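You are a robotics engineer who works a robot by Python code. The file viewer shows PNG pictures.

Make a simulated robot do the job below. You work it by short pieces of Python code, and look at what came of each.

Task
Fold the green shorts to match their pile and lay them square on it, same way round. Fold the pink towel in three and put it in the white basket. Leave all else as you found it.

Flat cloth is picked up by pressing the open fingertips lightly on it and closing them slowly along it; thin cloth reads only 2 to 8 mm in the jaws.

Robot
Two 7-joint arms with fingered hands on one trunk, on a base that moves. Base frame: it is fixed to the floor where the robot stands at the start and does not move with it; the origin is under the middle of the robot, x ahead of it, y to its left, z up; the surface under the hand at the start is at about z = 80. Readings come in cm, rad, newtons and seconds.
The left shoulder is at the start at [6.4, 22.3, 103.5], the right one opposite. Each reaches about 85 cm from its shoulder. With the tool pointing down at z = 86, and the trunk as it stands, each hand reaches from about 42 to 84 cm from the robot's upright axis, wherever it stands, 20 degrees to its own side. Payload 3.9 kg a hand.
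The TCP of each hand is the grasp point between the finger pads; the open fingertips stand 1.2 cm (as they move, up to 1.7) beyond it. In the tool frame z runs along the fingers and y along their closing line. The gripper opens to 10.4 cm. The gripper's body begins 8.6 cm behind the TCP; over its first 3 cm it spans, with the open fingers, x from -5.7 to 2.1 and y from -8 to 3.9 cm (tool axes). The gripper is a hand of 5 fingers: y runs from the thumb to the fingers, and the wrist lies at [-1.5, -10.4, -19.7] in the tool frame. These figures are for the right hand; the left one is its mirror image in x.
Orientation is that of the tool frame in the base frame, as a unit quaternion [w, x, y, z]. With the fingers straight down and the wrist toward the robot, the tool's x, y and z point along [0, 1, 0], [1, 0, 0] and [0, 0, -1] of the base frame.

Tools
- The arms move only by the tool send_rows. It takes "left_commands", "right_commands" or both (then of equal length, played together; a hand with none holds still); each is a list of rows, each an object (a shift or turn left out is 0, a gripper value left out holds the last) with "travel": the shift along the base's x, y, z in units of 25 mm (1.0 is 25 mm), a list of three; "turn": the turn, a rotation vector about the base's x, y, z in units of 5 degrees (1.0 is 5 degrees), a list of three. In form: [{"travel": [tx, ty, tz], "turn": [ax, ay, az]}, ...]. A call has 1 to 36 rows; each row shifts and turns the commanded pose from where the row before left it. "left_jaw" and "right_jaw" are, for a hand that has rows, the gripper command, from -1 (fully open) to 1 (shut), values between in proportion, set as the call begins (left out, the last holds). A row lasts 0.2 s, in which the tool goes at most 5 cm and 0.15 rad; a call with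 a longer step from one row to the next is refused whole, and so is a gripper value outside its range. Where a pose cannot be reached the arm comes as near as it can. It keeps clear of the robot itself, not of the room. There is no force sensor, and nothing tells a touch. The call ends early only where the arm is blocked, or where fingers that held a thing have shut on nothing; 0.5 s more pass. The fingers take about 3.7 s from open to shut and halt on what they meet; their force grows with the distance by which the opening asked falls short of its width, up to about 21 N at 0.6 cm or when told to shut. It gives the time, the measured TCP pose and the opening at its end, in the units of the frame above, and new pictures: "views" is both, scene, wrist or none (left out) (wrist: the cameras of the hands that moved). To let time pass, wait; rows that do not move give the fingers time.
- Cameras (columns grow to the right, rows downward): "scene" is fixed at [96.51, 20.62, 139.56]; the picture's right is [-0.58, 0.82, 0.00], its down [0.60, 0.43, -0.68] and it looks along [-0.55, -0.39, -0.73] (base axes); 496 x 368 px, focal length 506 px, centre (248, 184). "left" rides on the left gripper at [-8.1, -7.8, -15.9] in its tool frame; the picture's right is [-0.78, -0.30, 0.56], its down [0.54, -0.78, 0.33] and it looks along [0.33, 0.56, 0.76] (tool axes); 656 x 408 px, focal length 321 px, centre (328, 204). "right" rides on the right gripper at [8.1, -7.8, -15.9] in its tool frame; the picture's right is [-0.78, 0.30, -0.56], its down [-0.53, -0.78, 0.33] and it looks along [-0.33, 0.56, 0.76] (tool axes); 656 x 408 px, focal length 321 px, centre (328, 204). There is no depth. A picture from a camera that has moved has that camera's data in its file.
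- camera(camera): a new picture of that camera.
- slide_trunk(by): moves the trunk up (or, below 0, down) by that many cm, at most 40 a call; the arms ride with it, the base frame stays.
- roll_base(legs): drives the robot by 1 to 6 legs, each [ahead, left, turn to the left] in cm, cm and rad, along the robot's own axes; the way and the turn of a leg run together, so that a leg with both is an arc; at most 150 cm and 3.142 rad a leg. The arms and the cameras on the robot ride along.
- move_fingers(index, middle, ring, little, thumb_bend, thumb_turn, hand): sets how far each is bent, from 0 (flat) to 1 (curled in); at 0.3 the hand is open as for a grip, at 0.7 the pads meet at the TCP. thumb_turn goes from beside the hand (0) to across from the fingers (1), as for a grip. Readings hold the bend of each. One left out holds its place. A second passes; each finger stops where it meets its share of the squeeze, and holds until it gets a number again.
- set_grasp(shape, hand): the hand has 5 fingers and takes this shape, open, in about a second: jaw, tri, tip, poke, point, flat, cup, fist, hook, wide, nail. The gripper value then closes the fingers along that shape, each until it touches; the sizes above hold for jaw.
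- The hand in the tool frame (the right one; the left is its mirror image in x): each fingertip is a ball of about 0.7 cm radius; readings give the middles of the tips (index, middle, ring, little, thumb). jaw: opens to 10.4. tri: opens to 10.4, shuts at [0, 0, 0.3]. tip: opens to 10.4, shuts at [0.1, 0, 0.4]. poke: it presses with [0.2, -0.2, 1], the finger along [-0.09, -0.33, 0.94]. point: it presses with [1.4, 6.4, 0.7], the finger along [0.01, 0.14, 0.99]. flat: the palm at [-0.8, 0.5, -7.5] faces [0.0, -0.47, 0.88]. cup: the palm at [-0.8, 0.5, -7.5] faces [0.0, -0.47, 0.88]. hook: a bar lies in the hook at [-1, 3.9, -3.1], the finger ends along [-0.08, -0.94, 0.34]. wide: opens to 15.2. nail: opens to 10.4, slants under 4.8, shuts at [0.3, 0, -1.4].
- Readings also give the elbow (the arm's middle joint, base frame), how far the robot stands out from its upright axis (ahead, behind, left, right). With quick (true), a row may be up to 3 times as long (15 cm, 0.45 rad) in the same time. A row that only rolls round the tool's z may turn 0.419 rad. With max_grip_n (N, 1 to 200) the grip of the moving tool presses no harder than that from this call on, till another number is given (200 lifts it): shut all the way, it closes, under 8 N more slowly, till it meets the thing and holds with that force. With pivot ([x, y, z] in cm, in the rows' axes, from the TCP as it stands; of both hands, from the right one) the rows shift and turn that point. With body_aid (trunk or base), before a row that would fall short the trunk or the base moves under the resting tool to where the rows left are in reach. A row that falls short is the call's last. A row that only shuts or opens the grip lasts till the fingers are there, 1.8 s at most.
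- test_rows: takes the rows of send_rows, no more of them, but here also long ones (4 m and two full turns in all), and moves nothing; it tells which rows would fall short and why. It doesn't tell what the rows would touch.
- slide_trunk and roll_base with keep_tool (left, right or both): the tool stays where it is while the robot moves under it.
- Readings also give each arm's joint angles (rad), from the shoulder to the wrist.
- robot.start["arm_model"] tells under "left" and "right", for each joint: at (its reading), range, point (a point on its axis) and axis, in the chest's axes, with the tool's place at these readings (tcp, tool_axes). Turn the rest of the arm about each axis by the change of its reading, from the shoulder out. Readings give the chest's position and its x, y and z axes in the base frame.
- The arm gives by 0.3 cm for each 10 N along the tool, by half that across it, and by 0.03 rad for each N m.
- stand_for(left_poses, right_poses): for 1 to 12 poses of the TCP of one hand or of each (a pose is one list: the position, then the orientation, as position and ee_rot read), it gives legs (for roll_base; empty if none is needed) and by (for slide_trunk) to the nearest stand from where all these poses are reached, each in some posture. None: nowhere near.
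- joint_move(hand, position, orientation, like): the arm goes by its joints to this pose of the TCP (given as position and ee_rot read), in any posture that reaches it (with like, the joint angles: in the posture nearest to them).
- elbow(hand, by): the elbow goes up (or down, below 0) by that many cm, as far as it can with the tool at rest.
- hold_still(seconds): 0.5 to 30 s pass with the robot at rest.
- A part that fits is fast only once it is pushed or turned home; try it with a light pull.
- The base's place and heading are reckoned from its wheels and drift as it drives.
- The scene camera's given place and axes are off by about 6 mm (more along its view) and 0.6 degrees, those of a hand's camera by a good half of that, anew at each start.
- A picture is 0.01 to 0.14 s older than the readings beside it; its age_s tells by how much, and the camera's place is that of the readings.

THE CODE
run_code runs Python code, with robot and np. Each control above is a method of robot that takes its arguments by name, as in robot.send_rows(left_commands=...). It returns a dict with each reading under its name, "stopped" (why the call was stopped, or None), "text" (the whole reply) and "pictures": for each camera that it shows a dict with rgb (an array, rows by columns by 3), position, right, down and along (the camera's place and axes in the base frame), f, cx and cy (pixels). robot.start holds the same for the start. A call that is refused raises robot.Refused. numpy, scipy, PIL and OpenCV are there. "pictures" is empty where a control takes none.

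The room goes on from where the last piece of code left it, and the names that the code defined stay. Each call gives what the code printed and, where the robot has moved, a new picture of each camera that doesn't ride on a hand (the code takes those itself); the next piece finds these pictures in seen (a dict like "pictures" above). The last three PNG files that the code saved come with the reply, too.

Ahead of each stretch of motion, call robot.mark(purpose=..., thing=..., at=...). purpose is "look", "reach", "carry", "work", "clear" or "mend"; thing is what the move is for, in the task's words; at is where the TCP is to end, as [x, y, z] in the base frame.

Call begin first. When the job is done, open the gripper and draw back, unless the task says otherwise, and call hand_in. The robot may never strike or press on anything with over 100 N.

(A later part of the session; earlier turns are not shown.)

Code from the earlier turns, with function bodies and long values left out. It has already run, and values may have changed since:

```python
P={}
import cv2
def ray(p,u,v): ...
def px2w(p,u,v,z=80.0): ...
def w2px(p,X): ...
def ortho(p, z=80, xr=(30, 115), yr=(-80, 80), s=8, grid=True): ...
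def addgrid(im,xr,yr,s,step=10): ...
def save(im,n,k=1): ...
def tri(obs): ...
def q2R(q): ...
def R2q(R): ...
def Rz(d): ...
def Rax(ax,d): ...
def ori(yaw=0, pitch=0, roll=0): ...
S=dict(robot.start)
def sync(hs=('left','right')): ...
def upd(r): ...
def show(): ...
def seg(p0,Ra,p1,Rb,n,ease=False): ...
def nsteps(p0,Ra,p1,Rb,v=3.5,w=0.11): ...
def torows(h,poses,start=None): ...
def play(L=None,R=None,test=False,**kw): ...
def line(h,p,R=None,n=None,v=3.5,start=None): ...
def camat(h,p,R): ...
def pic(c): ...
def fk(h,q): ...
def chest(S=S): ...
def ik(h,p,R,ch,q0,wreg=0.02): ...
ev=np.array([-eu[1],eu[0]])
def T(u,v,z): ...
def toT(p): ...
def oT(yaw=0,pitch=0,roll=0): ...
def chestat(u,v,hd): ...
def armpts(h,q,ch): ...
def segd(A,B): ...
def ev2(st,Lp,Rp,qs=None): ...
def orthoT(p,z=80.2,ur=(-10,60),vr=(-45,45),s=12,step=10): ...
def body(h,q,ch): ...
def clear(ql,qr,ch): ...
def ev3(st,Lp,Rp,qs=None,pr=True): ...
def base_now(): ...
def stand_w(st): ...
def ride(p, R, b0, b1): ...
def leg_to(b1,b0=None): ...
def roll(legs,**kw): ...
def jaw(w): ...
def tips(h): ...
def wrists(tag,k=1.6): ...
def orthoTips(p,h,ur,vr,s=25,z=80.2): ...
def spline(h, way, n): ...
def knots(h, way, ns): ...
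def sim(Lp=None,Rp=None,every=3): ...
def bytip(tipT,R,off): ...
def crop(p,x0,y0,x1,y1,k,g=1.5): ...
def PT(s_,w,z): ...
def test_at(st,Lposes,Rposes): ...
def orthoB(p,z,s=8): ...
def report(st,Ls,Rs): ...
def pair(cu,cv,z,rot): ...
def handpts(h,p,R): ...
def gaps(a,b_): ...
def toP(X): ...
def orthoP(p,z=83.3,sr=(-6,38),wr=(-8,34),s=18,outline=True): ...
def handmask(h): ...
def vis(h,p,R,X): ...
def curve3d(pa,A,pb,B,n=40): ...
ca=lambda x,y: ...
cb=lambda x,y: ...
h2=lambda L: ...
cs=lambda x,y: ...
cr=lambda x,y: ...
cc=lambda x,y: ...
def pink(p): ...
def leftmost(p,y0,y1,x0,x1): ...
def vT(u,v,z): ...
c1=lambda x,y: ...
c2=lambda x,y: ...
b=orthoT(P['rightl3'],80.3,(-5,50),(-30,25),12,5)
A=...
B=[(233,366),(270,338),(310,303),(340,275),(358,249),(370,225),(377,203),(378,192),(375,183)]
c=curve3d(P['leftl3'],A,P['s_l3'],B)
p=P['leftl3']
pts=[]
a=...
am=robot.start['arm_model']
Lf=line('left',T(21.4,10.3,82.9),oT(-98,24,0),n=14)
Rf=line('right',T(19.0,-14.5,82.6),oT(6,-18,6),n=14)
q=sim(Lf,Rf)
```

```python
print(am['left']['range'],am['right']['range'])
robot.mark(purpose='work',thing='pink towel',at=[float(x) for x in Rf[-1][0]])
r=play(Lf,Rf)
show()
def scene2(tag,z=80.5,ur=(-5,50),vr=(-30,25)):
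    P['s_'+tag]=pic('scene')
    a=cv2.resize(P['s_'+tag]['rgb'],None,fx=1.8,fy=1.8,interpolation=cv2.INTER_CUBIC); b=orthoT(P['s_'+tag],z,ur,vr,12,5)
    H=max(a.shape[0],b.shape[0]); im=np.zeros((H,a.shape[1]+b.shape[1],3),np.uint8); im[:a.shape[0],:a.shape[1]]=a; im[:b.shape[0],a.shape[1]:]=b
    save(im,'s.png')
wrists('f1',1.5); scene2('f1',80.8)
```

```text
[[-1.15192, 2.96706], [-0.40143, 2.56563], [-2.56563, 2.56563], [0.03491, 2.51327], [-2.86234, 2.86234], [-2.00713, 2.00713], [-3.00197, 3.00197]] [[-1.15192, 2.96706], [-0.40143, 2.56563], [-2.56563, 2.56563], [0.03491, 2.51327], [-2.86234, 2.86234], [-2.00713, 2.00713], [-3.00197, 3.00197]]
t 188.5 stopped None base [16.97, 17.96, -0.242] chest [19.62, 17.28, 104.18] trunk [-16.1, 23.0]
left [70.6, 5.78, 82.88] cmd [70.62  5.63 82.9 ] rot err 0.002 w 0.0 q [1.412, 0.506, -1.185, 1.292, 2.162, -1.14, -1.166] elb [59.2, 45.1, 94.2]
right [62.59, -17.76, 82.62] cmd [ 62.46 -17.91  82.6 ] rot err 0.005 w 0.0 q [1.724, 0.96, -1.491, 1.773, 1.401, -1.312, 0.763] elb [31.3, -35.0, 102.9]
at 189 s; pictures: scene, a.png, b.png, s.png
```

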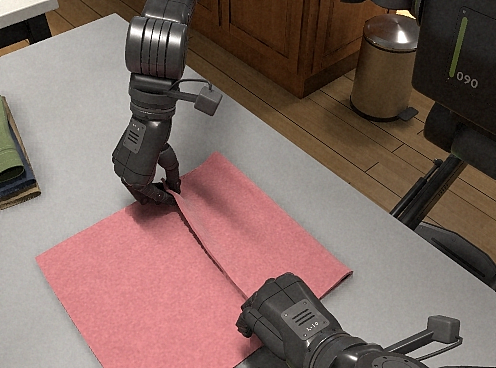

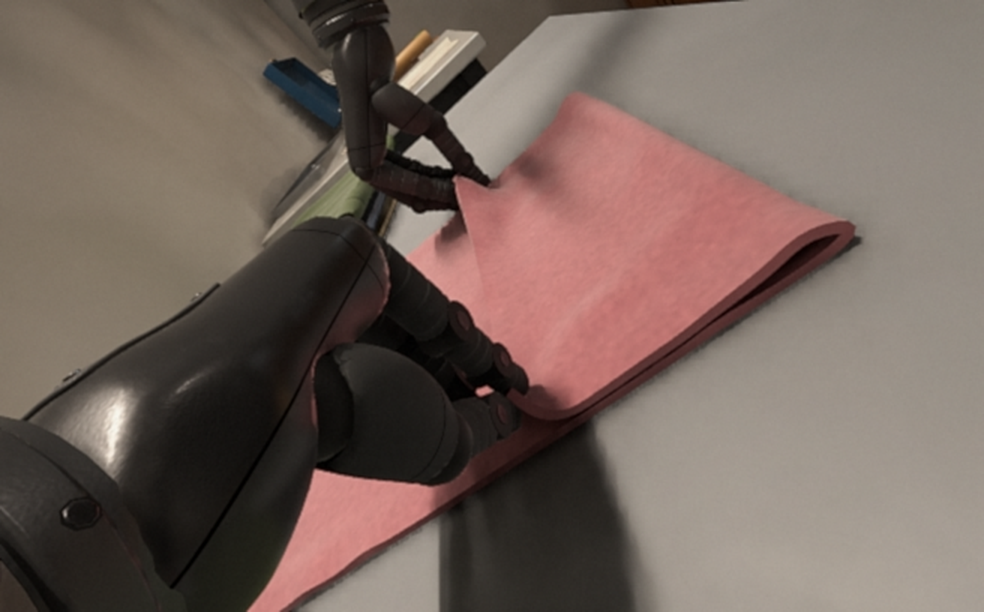

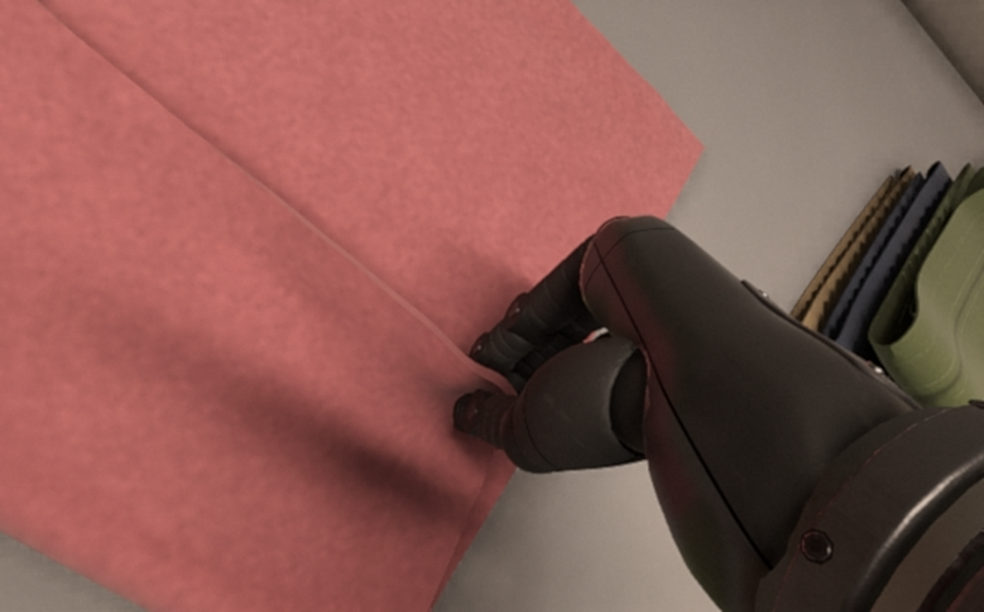

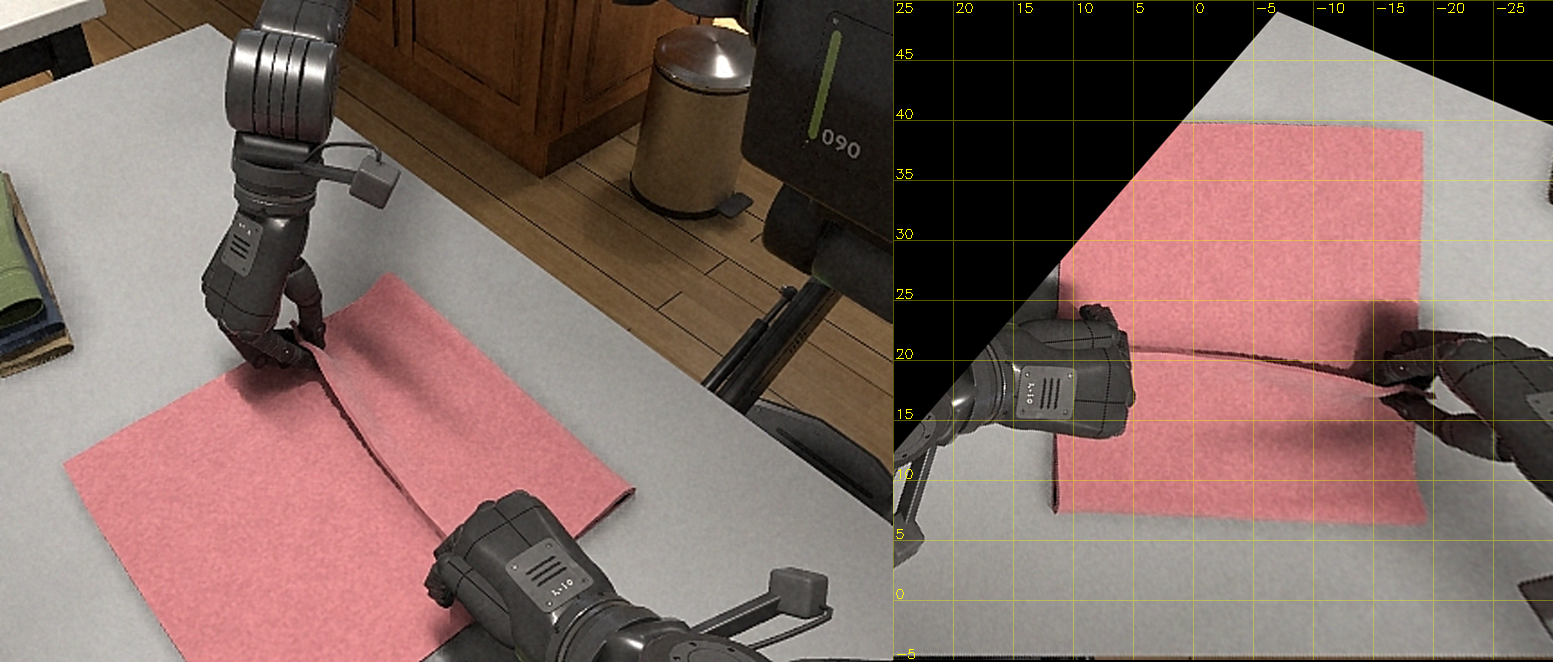

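```python
for yl in (0,-8,-16):
    print('yaw',yl)
    La=knots('left',[(T(21.6,12.0,84),oT(-98,24,0)),(T(27,12,90),oT(-70,16,0)),(T(37.8,8.1,85),oT(yl,0,0)),(T(37.8,8.1,81),oT(yl,0,0))],[4,5,12,3])
    Ra=knots('right',[(T(20.3,-14.5,83.5),oT(6,-18,6)),(T(26,-15,89),oT(6,-12,4)),(T(36.3,-16.2,85),oT(3,0,0)),(T(36.3,-16.2,81),oT(3,0,0))],[4,5,12,3])
    t=play(La,Ra,test=True); q=sim(La,Ra,6)
```

```text
yaw 0
every row is in reach
left fingertips at the last pose, as now bent (base frame): [[86.2, -1.0, 80.6], [85.8, 1.0, 80.9], [86.7, 2.4, 80.9], [87.3, 3.8, 82.2], [85.5, 0.0, 80.7]]
right fingertips at the last pose, as now bent (base frame): [[79.7, -23.1, 80.6], [79.2, -24.7, 80.7], [78.4, -26.2, 81.0], [78.4, -27.7, 82.3], [78.2, -23.5, 80.7]]
5  l err 0.0 elb [ 1. 48. 97.] wr [ 24.  29. 101.] r err 0.0 elb [ -6. -37. 104.] wr [ 18. -18. 107.] clr 17.3
11  l err 0.0 elb [  3.  46. 102.] wr [ 23.  24. 107.] r err 0.0 elb [ -3. -35. 105.] wr [ 22. -19. 110.] clr 17.5
17  l err 0.0 elb [  5.  36. 104.] wr [ 26.  14. 106.] r err 0.0 elb [ -1. -32. 104.] wr [ 26. -18. 107.] clr 6.9
23  l err 0.0 elb [  6.  31. 102.] wr [ 27.  10. 101.] r err 0.0 elb [ -1. -32. 101.] wr [ 26. -18. 101.] clr 2.7
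yaw -8
every row is in reach
left fingertips at the last pose, as now bent (base frame): [[86.1, -1.0, 80.6], [85.9, 1.0, 80.9], [87.1, 2.3, 80.9], [87.8, 3.6, 82.2], [85.6, 0.1, 80.7]]
right fingertips at the last pose, as now bent (base frame): [[79.7, -23.1, 80.6], [79.2, -24.7, 80.7], [78.4, -26.2, 81.0], [78.4, -27.7, 82.3], [78.2, -23.5, 80.7]]
5  l err 0.0 elb [ 1. 48. 97.] wr [ 24.  29. 101.] r err 0.0 elb [ -6. -37. 104.] wr [ 18. -18. 107.] clr 17.3
11  l err 0.0 elb [  3.  46. 102.] wr [ 24.  24. 107.] r err 0.0 elb [ -3. -35. 105.] wr [ 22. -19. 110.] clr 17.5
17  l err 0.0 elb [  5.  37. 104.] wr [ 27.  15. 106.] r err 0.0 elb [ -1. -32. 104.] wr [ 26. -18. 107.] clr 8.0
23  l err 0.0 elb [  6.  32. 102.] wr [ 28.  11. 101.] r err 0.0 elb [ -1. -32. 101.] wr [ 26. -18. 101.] clr 3.7
yaw -16
every row is in reach
left fingertips at the last pose, as now bent (base frame): [[86.0, -1.0, 80.6], [86.1, 1.0, 80.9], [87.4, 2.1, 80.9], [88.3, 3.3, 82.2], [85.6, 0.2, 80.7]]
right fingertips at the last pose, as now bent (base frame): [[79.7, -23.1, 80.6], [79.2, -24.7, 80.7], [78.4, -26.2, 81.0], [78.4, -27.7, 82.3], [78.2, -23.5, 80.7]]
5  l err 0.0 elb [ 1. 48. 97.] wr [ 24.  29. 101.] r err 0.0 elb [ -6. -37. 104.] wr [ 18. -18. 107.] clr 17.3
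11  l err 0.0 elb [  3.  45. 102.] wr [ 24.  24. 107.] r err 0.0 elb [ -3. -35. 105.] wr [ 22. -19. 110.] clr 17.5
17  l err 0.0 elb [  5.  37. 104.] wr [ 27.  16. 106.] r err 0.0 elb [ -1. -32. 104.] wr [ 26. -18. 107.] clr 9.2
23  l err 0.0 elb [  6.  33. 102.] wr [ 28.  12. 101.] r err 0.0 elb [ -1. -32. 101.] wr [ 26. -18. 101.] clr 5.0
at 189 s; pictures: scene
```

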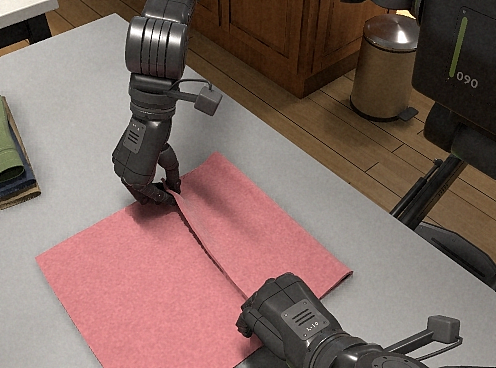

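```python
RL=oT(-8,-2,0); RR=oT(8,-2,0)
La=knots('left',[(T(21.7,11.9,83.5),oT(-98,24,0)),(T(25.5,13,89),oT(-82,19,0)),(T(34,10,89),oT(-32,4,0)),(T(38.5,8.1,85),RL)],[5,4,8,5])
Ra=knots('right',[(T(20.5,-14.5,83.0),oT(6,-18,6)),(T(24.5,-14.8,88),oT(6,-14,4)),(T(33,-15.8,88.5),oT(8,-5,1)),(T(37.2,-16.2,85),RR)],[5,4,8,5])
t=play(La,Ra,test=True)
if 'every row' in t['text']:
    robot.mark(purpose='clear',thing='pink towel',at=[float(x) for x in Ra[8][0]])
    r=play(La[:9],Ra[:9],left_jaw=jaw(4.3),right_jaw=jaw(4.3))
    show(); wrists('f2',1.4); scene2('f2',80.8)
```

```text
every row is in reach
left fingertips at the last pose, as now bent (base frame): [[86.7, -1.2, 84.6], [86.6, 0.8, 85.0], [87.7, 2.1, 84.9], [88.5, 3.4, 86.2], [86.2, -0.1, 84.8]]
right fingertips at the last pose, as now bent (base frame): [[80.5, -23.3, 84.5], [80.1, -24.9, 84.6], [79.5, -26.5, 85.0], [79.7, -27.9, 86.2], [79.0, -23.8, 84.7]]
t 191.0 stopped None base [16.97, 17.96, -0.242] chest [19.62, 17.3, 104.2] trunk [-16.1, 23.0]
left [75.22, 7.41, 89.03] cmd [75.24  7.29 89.  ] rot err 0.004 w 4.28 q [1.574, 0.581, -1.23, 1.361, 2.03, -1.023, -0.817] elb [59.8, 47.2, 98.9]
right [67.82, -19.35, 88.11] cmd [ 67.73 -19.5   88.  ] rot err 0.007 w 4.15 q [1.803, 0.853, -1.438, 1.58, 1.407, -1.37, 0.653] elb [34.4, -33.4, 104.8]
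at 191 s; pictures: scene, a.png, b.png, s.png
```

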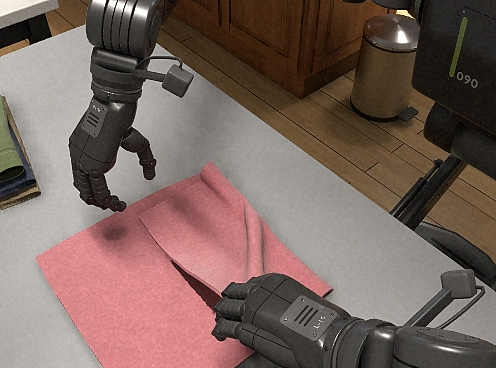

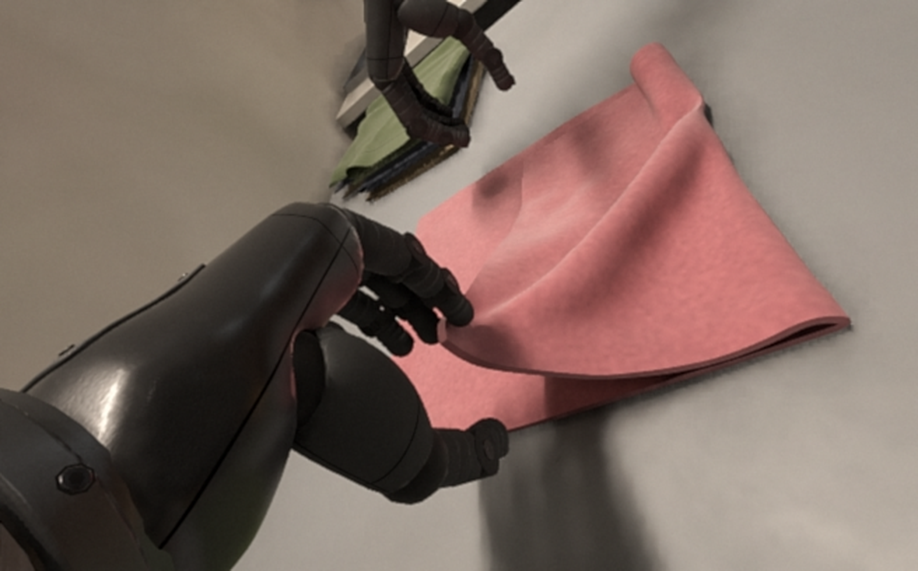

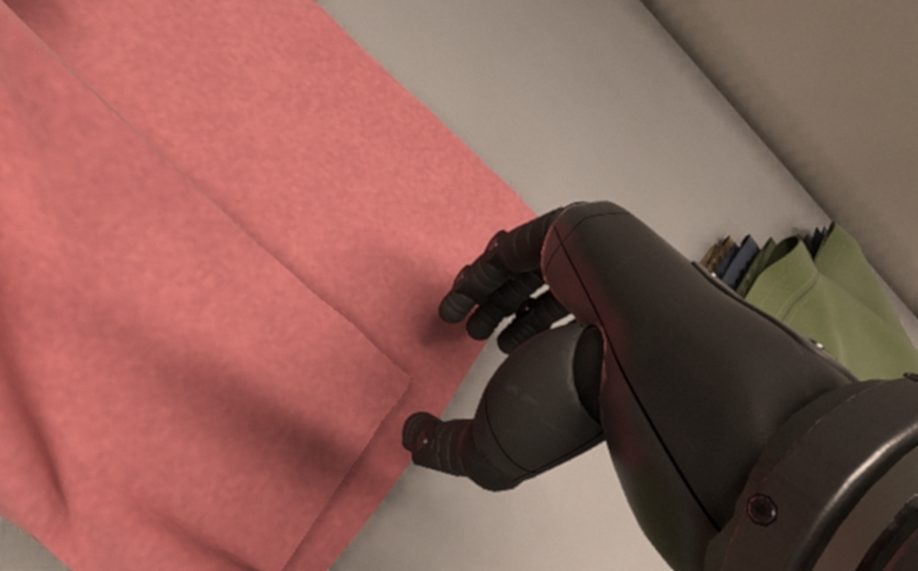

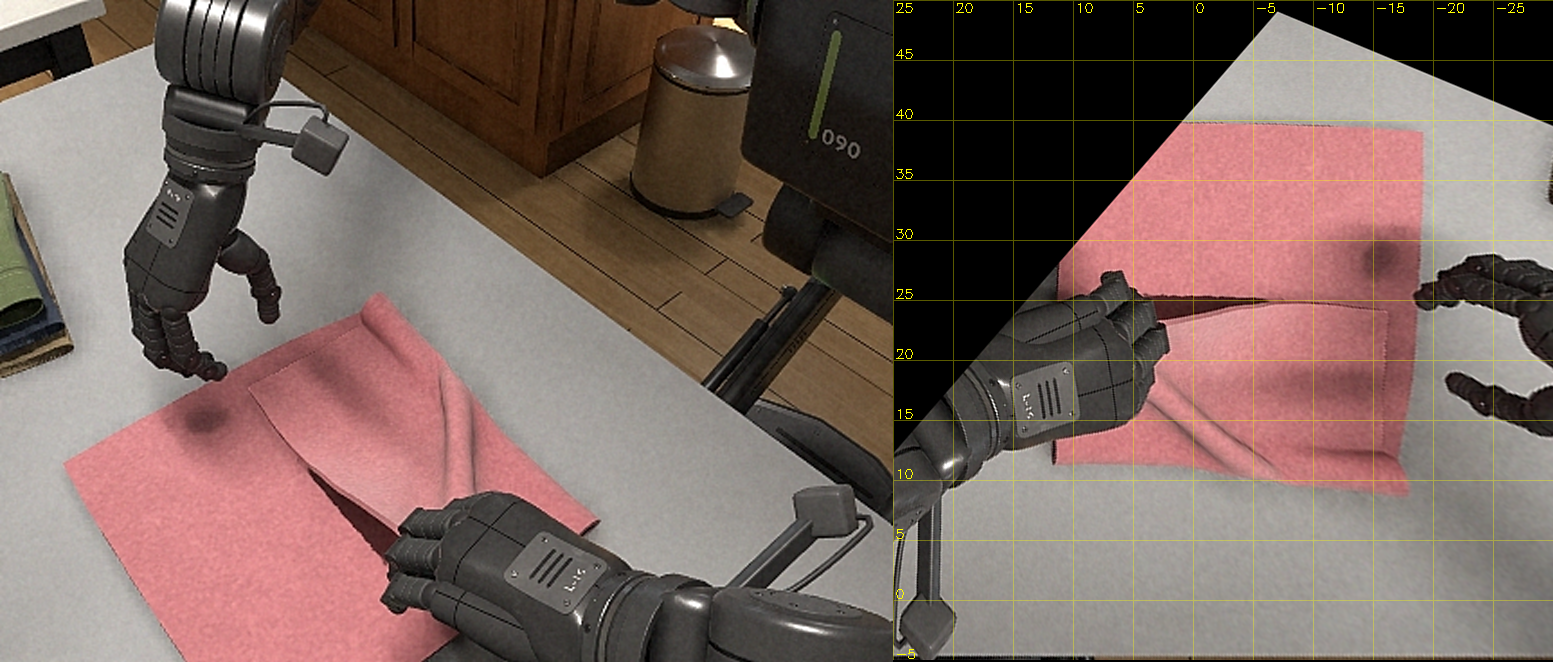

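```python
save(crop(P['leftf2'],240,10,640,330,3,1.3),'a.png')
save(crop(P['s_f2'],100,140,360,368,4,1.3),'b.png')
a=orthoT(P['leftf2'],80.8,(0,45),(-25,20),14,5); b=orthoT(P['rightf2'],80.8,(0,45),(-25,20),14,5)
save(np.hstack([a,b]),'o.png')
print(tips('left'),tips('right'))
print({k:v for k,v in S.items() if 'finger' in k or 'bend' in k})
```

```text
[[25.18 10.32 89.49]
 [26.81 10.52 89.51]
 [28.45 10.78 89.96]
 [30.09 11.33 91.23]
 [25.04 15.82 87.79]] [[ 27.19 -13.82  87.02]
 [ 27.41 -15.4   86.98]
 [ 27.58 -17.09  87.24]
 [ 28.18 -18.69  88.2 ]
 [ 21.63 -14.97  88.57]]
{'left_bend': [0.54, 0.54, 0.53, 0.54, 0.52, 1.0], 'left_fingertips': [[-0.66, 2.73, 0.46], [0.98, 2.76, 0.45], [2.64, 2.89, 0.01], [4.34, 3.01, -1.29], [-0.02, -2.99, 0.27]], 'right_bend': [0.53, 0.53, 0.53, 0.53, 0.54, 1.0], 'right_fingertips': [[0.51, 2.89, 0.45], [-1.09, 2.95, 0.37], [-2.76, 2.88, 0.01], [-4.35, 3.07, -1.13], [-0.04, -2.96, 0.25]]}
at 191 s; pictures: a.png, b.png, o.png
```

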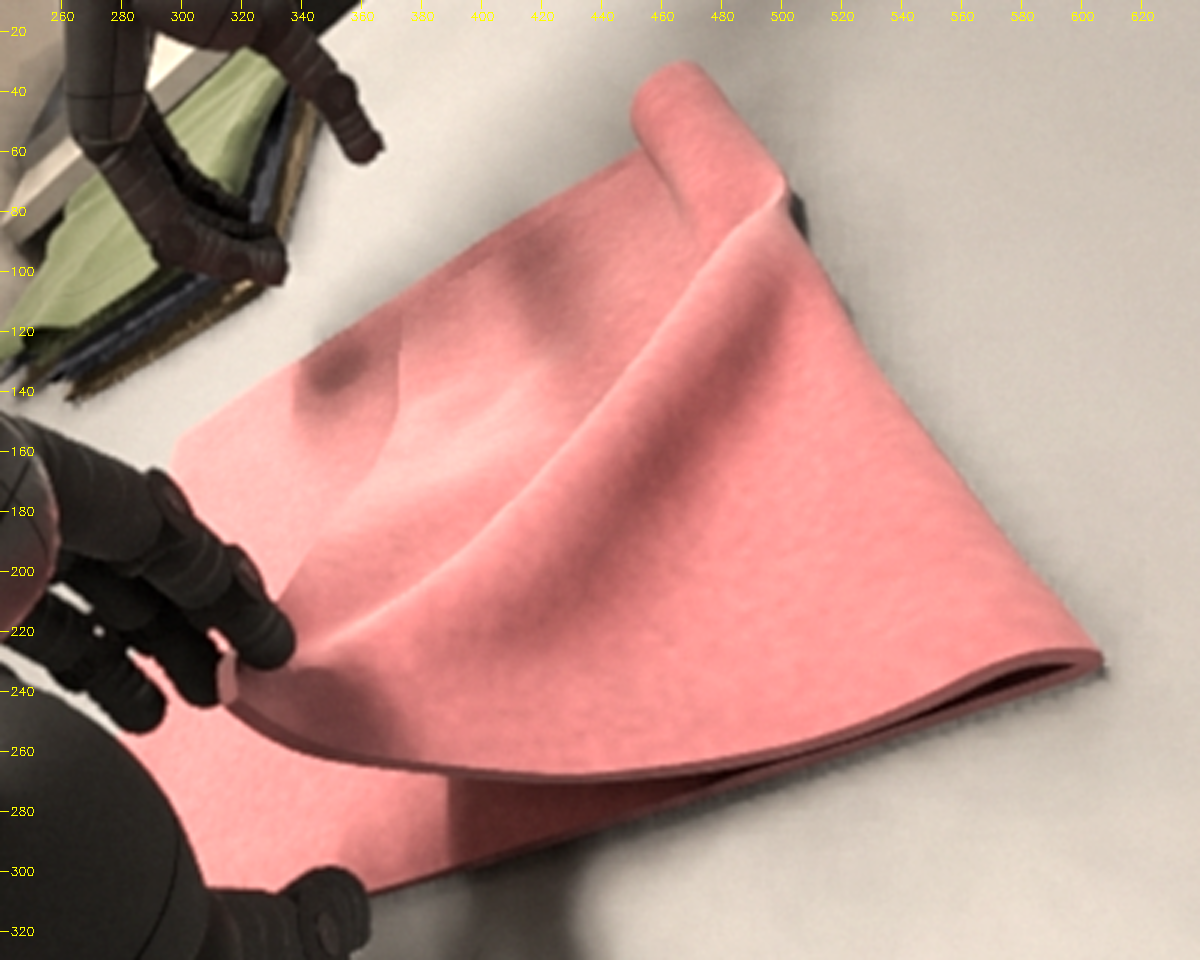

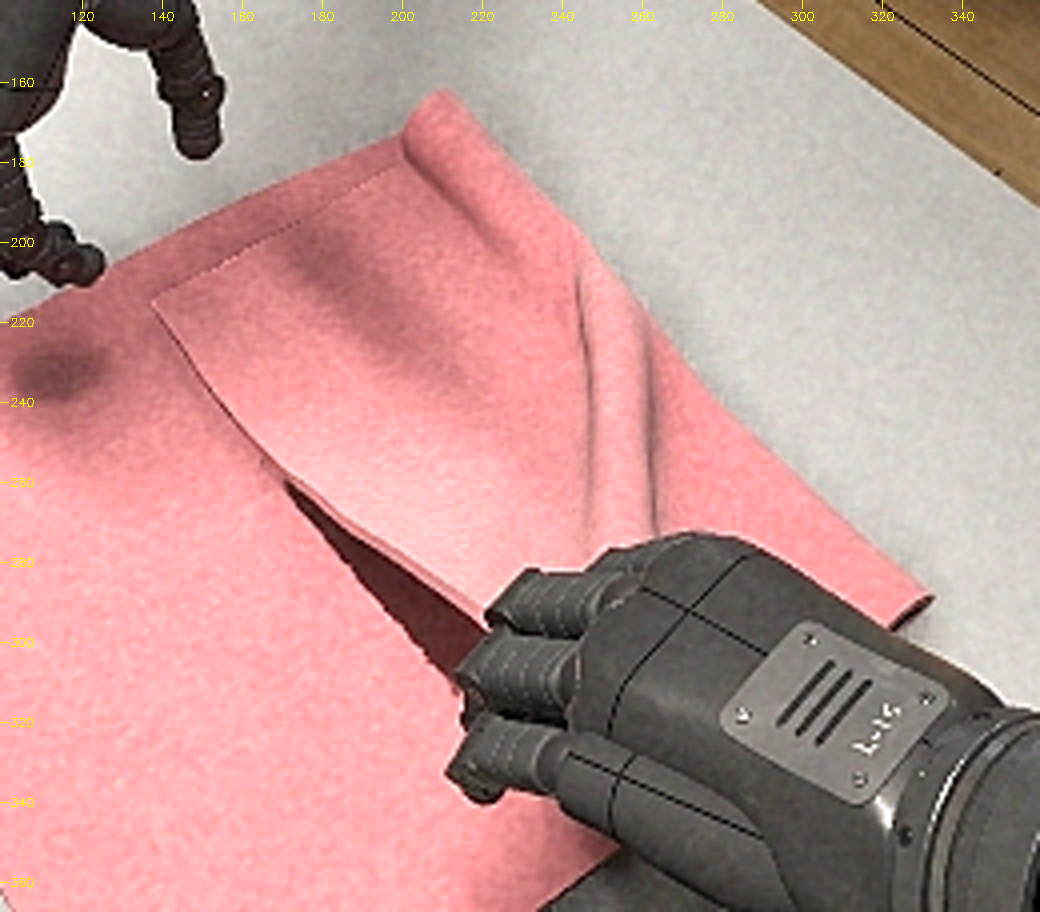

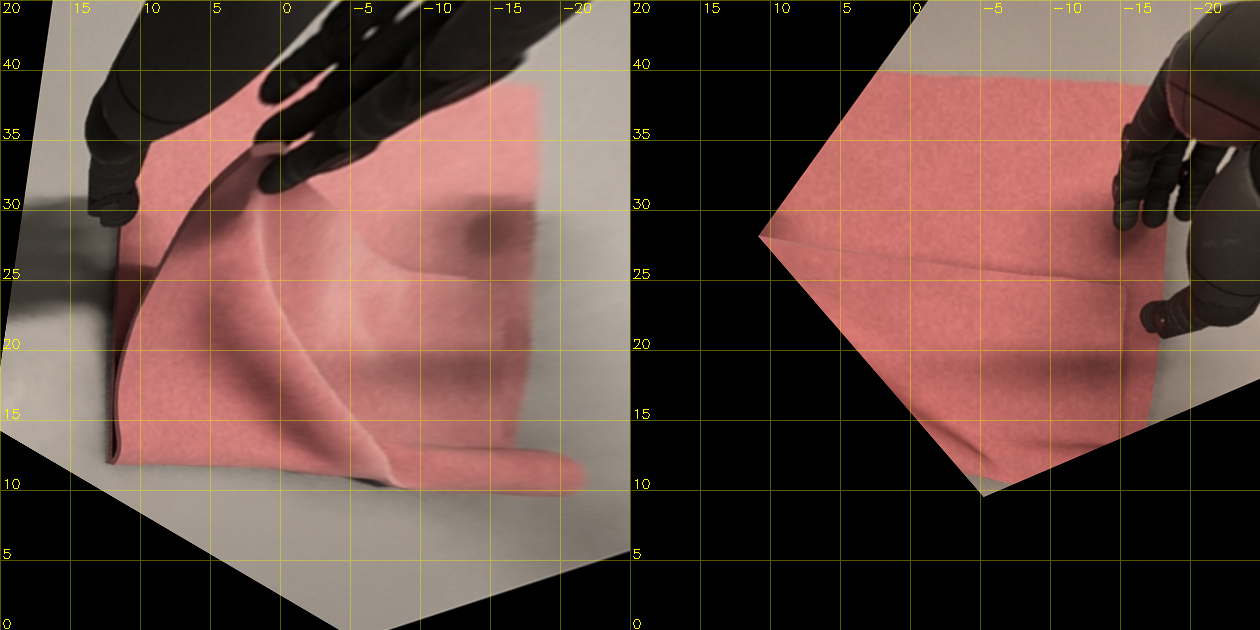

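```python
pl,ps,pr=P['leftf2'],P['s_f2'],P['rightf2']
for a,b in [((467,31),(209,162.5)),((451,46),(201,171)),((455,60),(201,177)),((500,71),(246,199)),((477,92),(224,201)),((606,230),(333,290))]:
    X,e=tri([(pl,*a),(ps,*b)]); print(a,b,np.round(np.r_[toT(X),X[2]],1),e)
for p,a in [(pr,(292,271)),(pr,(205,405)),(ps,(137.5,214.5)),(ps,(200,180))]:
    print(np.round(toT(px2w(p,*a,80.8)),1))
save(crop(pl,430,15,530,115,8,1.2),'a.png'); save(crop(ps,185,150,270,235,9,1.2),'b.png')
```

```text
(467, 31) (209, 162.5) [ 10.5 -15.9  83.1] [array([ 0.4, -0.8]), array([-0.2,  0.5])]
(451, 46) (201, 171) [ 12.6 -15.3  83.1] [array([ 0.5, -1.2]), array([-0.3,  0.8])]
(455, 60) (201, 177) [ 12.7 -15.5  81.4] [array([ 1.2, -3.1]), array([-0.9,  2.1])]
(500, 71) (246, 199) [10.4 -7.1 81.8] [array([ 0.9, -1.8]), array([-0.4,  1. ])]
(477, 92) (224, 201) [ 12.4 -10.3  79.4] [array([ 2.1, -5.7]), array([-1.3,  3.7])]
(606, 230) (333, 290) [11.8 12.1 81.2] [array([ 0.5, -4. ]), array([0.2, 1.8])]
[ 24.4 -15.3]
[ 13.9 -15.1]
[ 24.  -16.2]
[ 12.6 -15.8]
at 191 s; pictures: a.png, b.png
```

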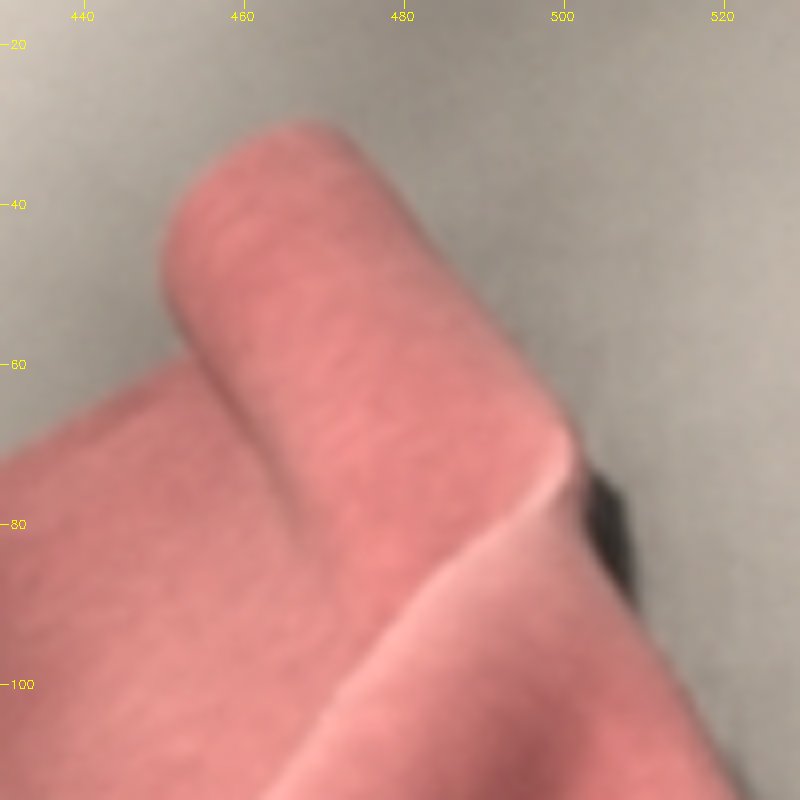

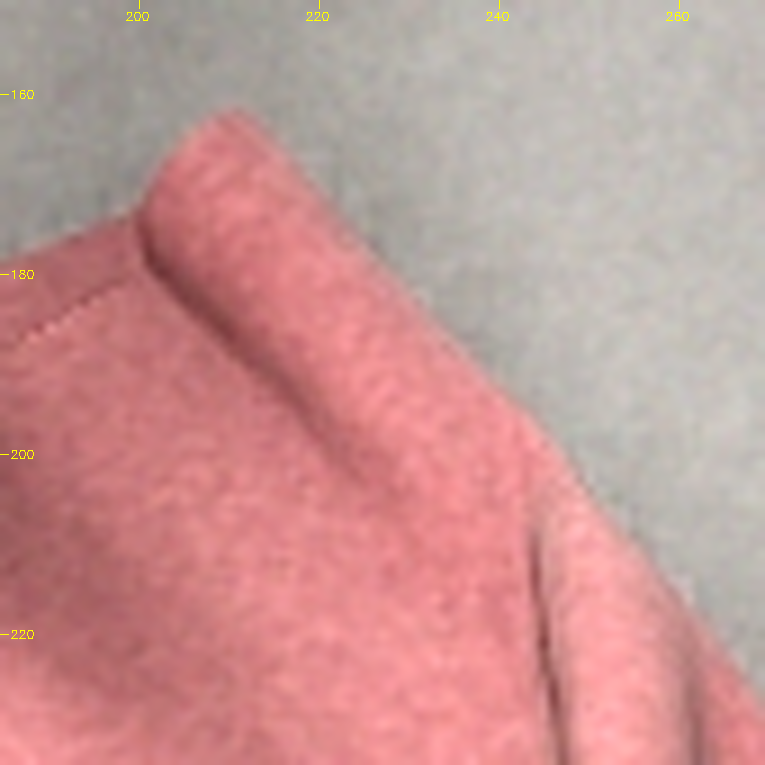

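```python
Rm=knots('right',[(T(17,-14.2,88.3),oT(4,-4,2)),(T(11.3,-13.7,85.6),oT(2,5,0))],[4,5])
t=play(None,Rm,test=True)
if 'every row' in t['text']:
    robot.mark(purpose='mend',thing='pink towel',at=[float(x) for x in T(11.3,-13.7,82)])
    r=play(None,Rm,right_jaw=jaw(5.2))
    show(); wrists('m1',1.4); print(tips('right'))
    save(orthoTips(P['rightm1'],'right',(0,30),(-28,2),24,82.3),'o.png')
```

```text
every row is in reach
right fingertips at the last pose, as now bent (base frame): [[58.2, -15.2, 85.5], [57.9, -16.9, 85.5], [57.5, -18.5, 85.9], [57.3, -20.0, 87.1], [52.5, -14.6, 85.1]]
t 193.5 stopped None base [16.97, 17.96, -0.242] chest [19.53, 17.3, 104.19] trunk [-16.1, 23.0]
left [75.23, 7.4, 89.02] cmd [75.24  7.29 89.  ] rot err 0.003 w 4.42 q [1.574, 0.578, -1.229, 1.354, 2.032, -1.026, -0.822] elb [59.8, 47.1, 98.9]
right [55.26, -15.18, 85.69] cmd [ 55.16 -15.32  85.6 ] rot err 0.005 w 5.03 q [1.709, 1.206, -1.473, 2.402, 0.908, -1.333, 1.223] elb [23.6, -37.4, 103.0]
[[ 14.69 -12.92  85.57]
 [ 14.77 -14.51  85.56]
 [ 14.72 -16.3   85.95]
 [ 14.84 -17.73  87.25]
 [  7.98 -13.65  85.12]]
at 194 s; pictures: scene, a.png, b.png, o.png
```

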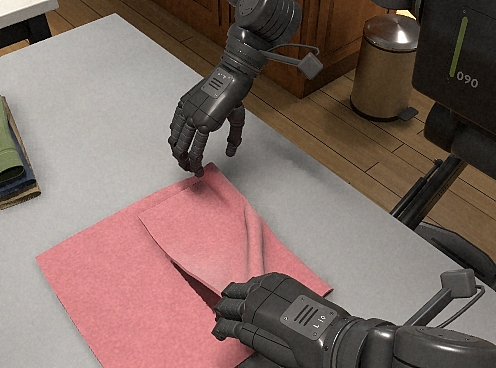

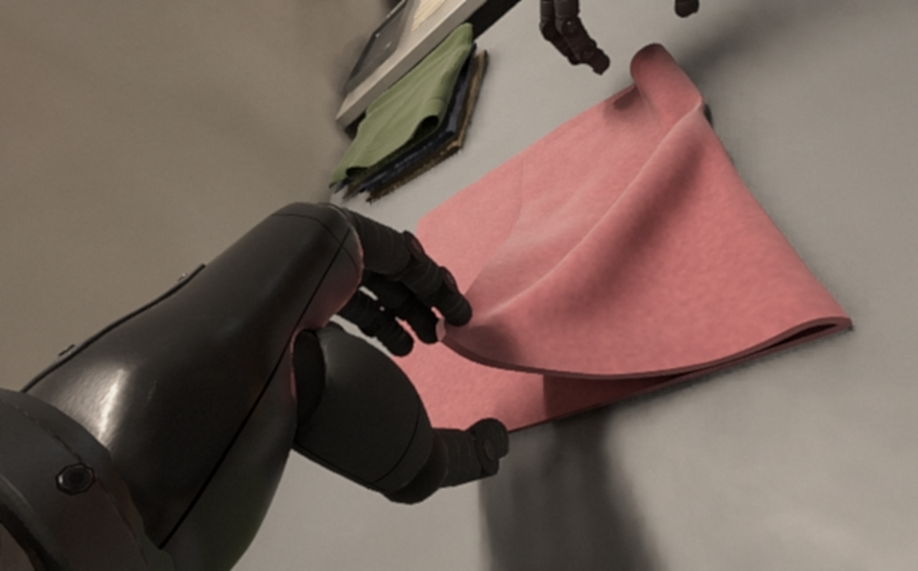

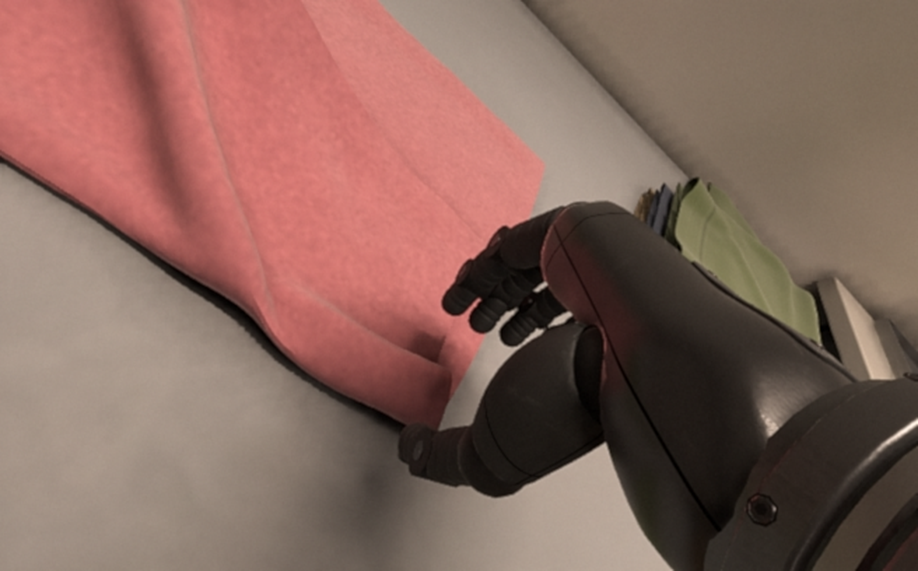

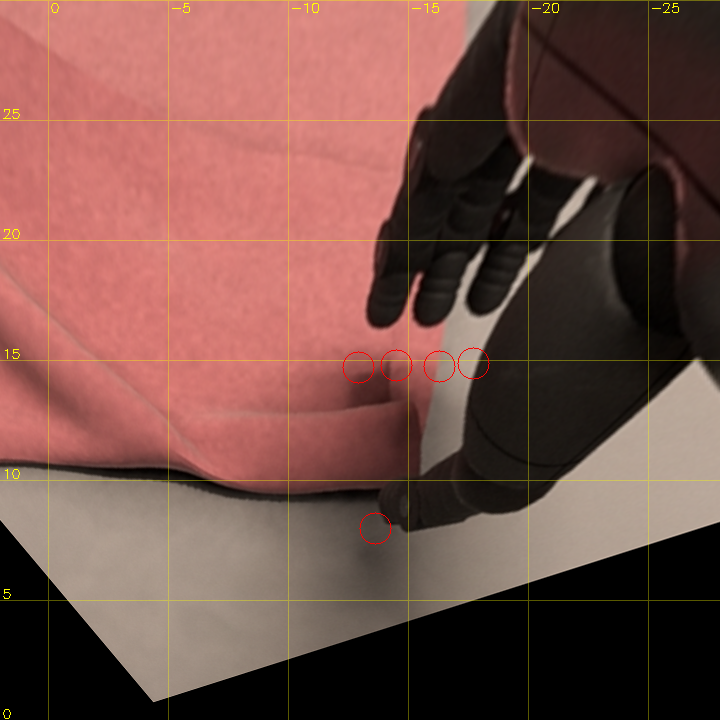

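```python
Rm=line('right',T(11.3,-13.3,81.95),oT(2,5,0),n=4)
r=play(None,Rm); print(tips('right'))
r=play(None,[Rm[-1]]*10,right_jaw=1); show()
wrists('m2',1.4)
```

```text
[[ 14.72 -12.53  81.89]
 [ 14.8  -14.12  81.89]
 [ 14.75 -15.91  82.27]
 [ 14.88 -17.35  83.57]
 [  8.01 -13.26  81.45]]
t 199.2 stopped None base [16.97, 17.96, -0.242] chest [19.56, 17.31, 104.15] trunk [-16.1, 23.0]
left [75.24, 7.41, 89.01] cmd [75.24  7.29 89.  ] rot err 0.003 w 4.32 q [1.574, 0.578, -1.229, 1.354, 2.032, -1.026, -0.822] elb [59.8, 47.1, 98.9]
right [55.38, -14.83, 82.06] cmd [ 55.26 -14.93  81.95] rot err 0.005 w 0.0 q [1.658, 1.192, -1.566, 2.398, 0.777, -1.279, 1.285] elb [24.0, -37.3, 102.1]
at 199 s; pictures: scene, a.png, b.png
```

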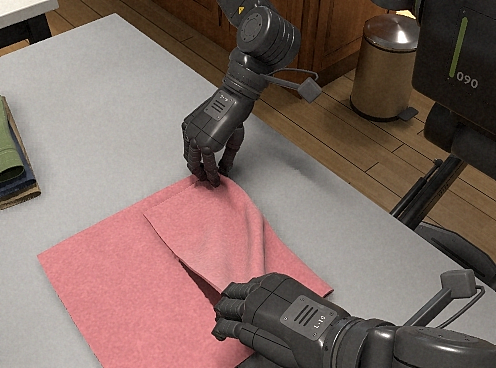

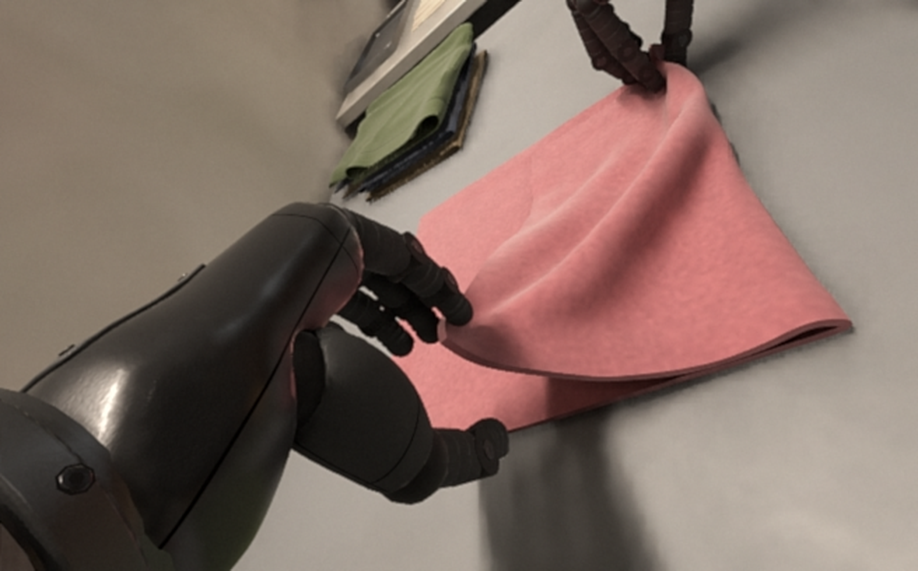

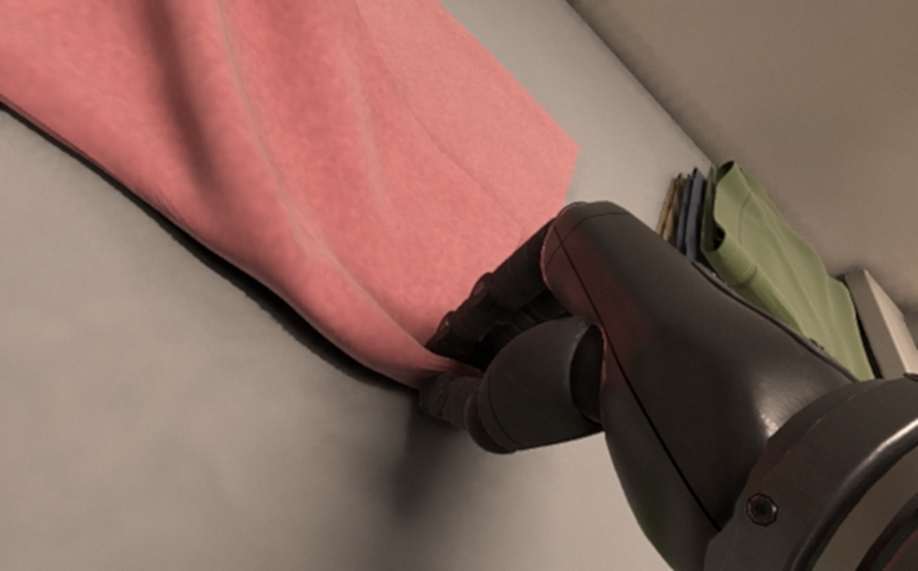

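```python
wd=[0.16,2.75,0.45]
Lm=knots('left',[bytip((21,9.8,90.5),oT(-88,14,0),wd),bytip((16.5,9.6,90.3),oT(-92,10,0),wd)],[4,4])
Rm=knots('right',[(T(11.2,-14.0,82.3),oT(2,3,0)),(T(10.9,-16.2,82.3),oT(2,0,0))],[4,4])
t=play(Lm,Rm,test=True); sim(Lm,Rm,4)
if 'every row' in t['text']:
    robot.mark(purpose='mend',thing='pink towel',at=[float(x) for x in Rm[-1][0]])
    r=play(Lm,Rm); show(); wrists('m3',1.4); scene2('m3',80.8)
```

```text
every row is in reach
left fingertips at the last pose, as now bent (base frame): [[65.0, 6.4, 90.4], [66.6, 5.9, 90.4], [68.1, 5.5, 90.8], [69.7, 5.1, 92.1], [67.1, 11.8, 89.5]]
right fingertips at the last pose, as now bent (base frame): [[54.9, -17.2, 81.8], [54.4, -18.9, 81.8], [53.7, -20.3, 82.3], [53.5, -21.8, 83.6], [53.1, -17.4, 81.9]]
3  l err 0.0 elb [  1.  49. 100.] wr [ 22.  28. 107.] r err 0.0 elb [-14. -43. 102.] wr [ -0. -16. 101.] clr 19.8
7  l err 0.0 elb [  0.  50. 101.] wr [ 18.  26. 108.] r err 0.0 elb [-16. -43. 103.] wr [  1. -18. 102.] clr 17.6
t 201.4 stopped None base [16.97, 17.96, -0.242] chest [19.51, 17.31, 104.23] trunk [-16.1, 23.0]
left [66.3, 8.98, 90.26] cmd [66.29  8.83 90.27] rot err 0.004 w 4.47 q [1.649, 0.641, -1.276, 1.642, 1.984, -1.131, -0.672] elb [59.4, 49.0, 101.1]
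right [54.29, -17.56, 82.38] cmd [ 54.19 -17.66  82.3 ] rot err 0.004 w 0.0 q [1.684, 1.267, -1.539, 2.339, 0.948, -1.243, 1.131] elb [21.6, -37.7, 102.7]
at 202 s; pictures: scene, a.png, b.png, s.png
```

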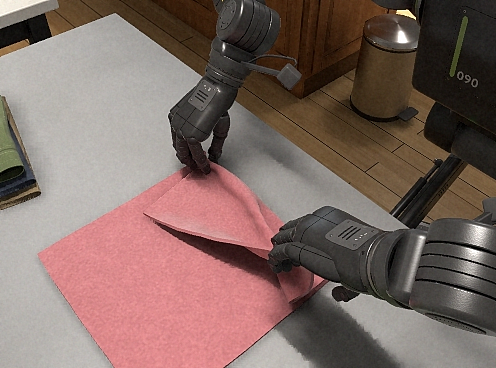

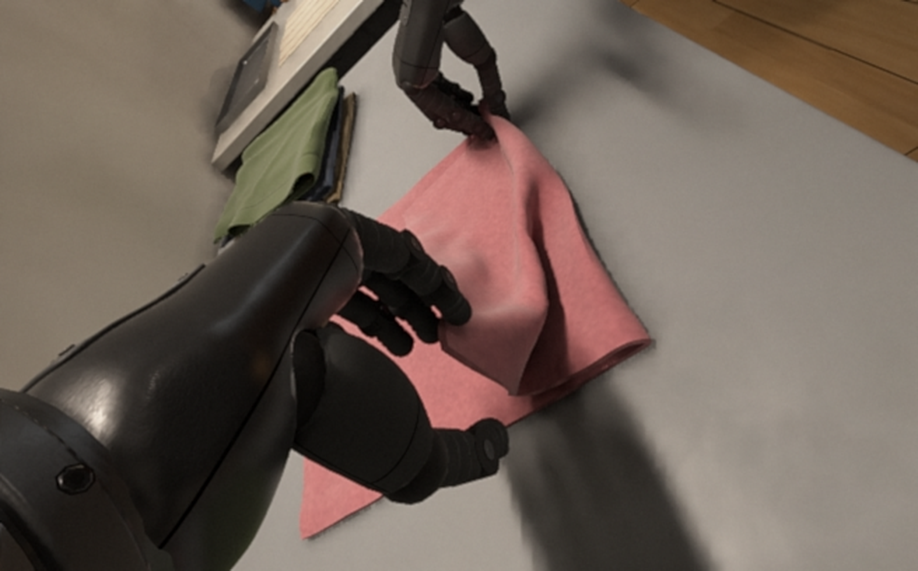

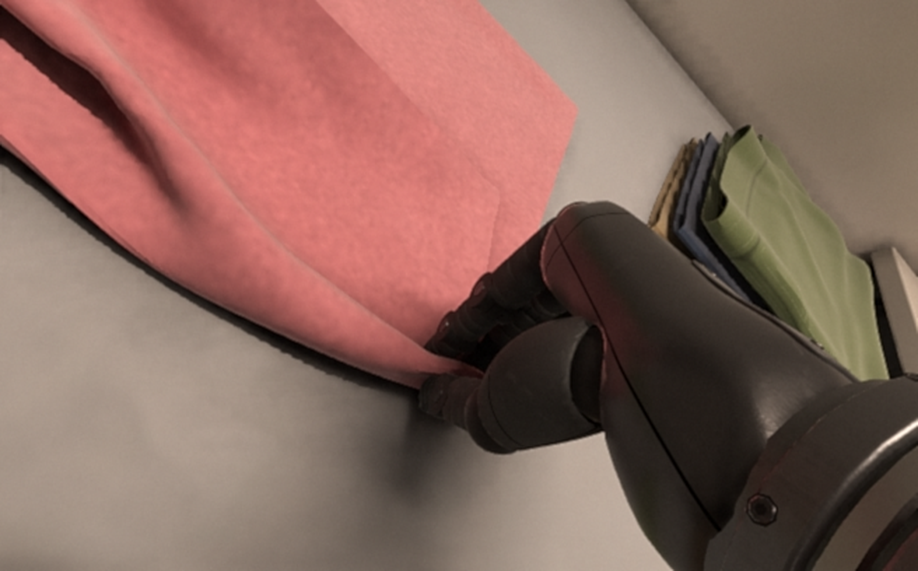

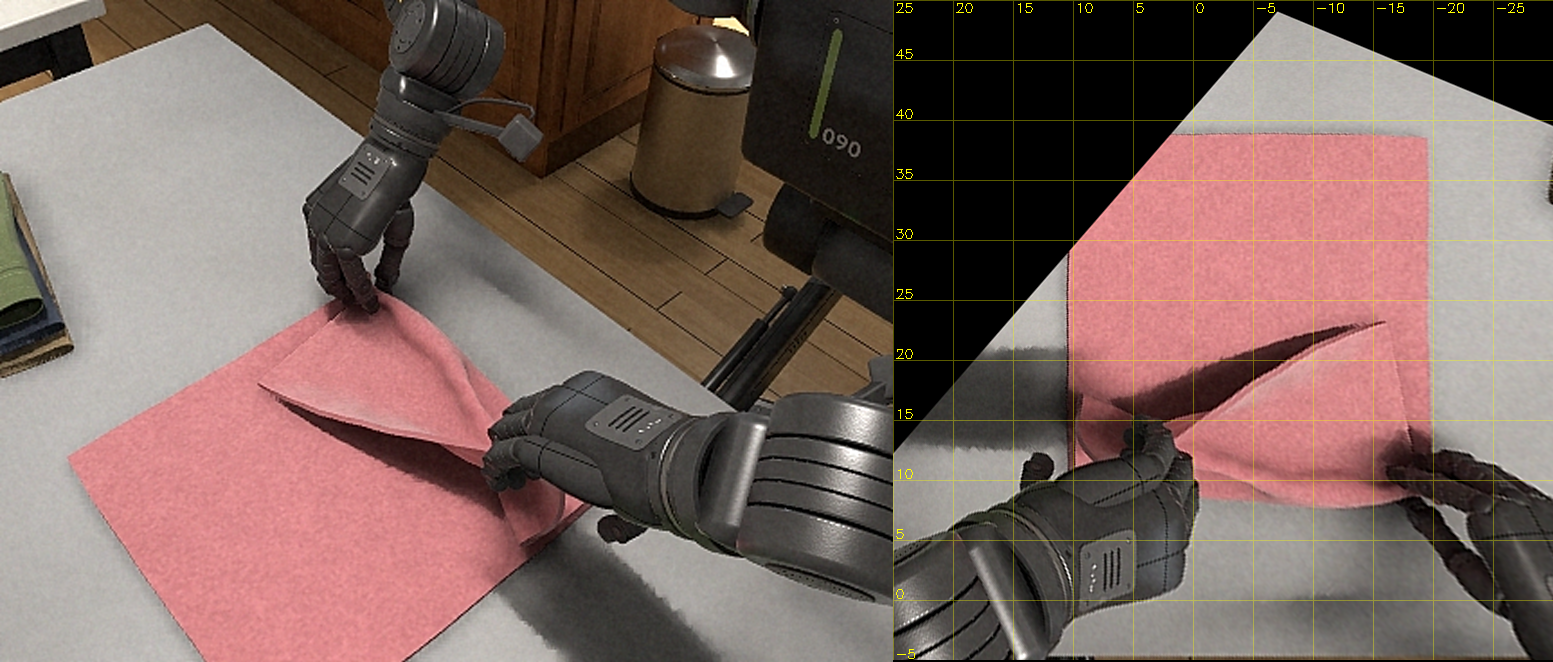

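```python
pl,ps,pr=P['leftm3'],P['s_m3'],P['rightm3']
a=orthoT(pl,80.5,(0,45),(-25,20),14,5); b=orthoT(pr,80.5,(0,45),(-25,20),14,5)
save(np.hstack([a,b]),'o.png')
save(crop(pl,290,60,490,330,4,1.4),'a.png'); save(crop(ps,130,150,360,330,5,1.3),'b.png')
print(tips('left'),tips('right'))
```

```text
[[15.74  9.73 90.5 ]
 [17.38  9.67 90.38]
 [18.95  9.6  90.76]
 [20.66  9.66 92.05]
 [16.49 15.43 89.46]] [[ 11.48 -15.51  81.91]
 [ 11.42 -17.33  81.91]
 [ 11.08 -18.89  82.35]
 [ 11.2  -20.34  83.65]
 [  9.78 -16.21  81.94]]
at 202 s; pictures: o.png, a.png, b.png
```

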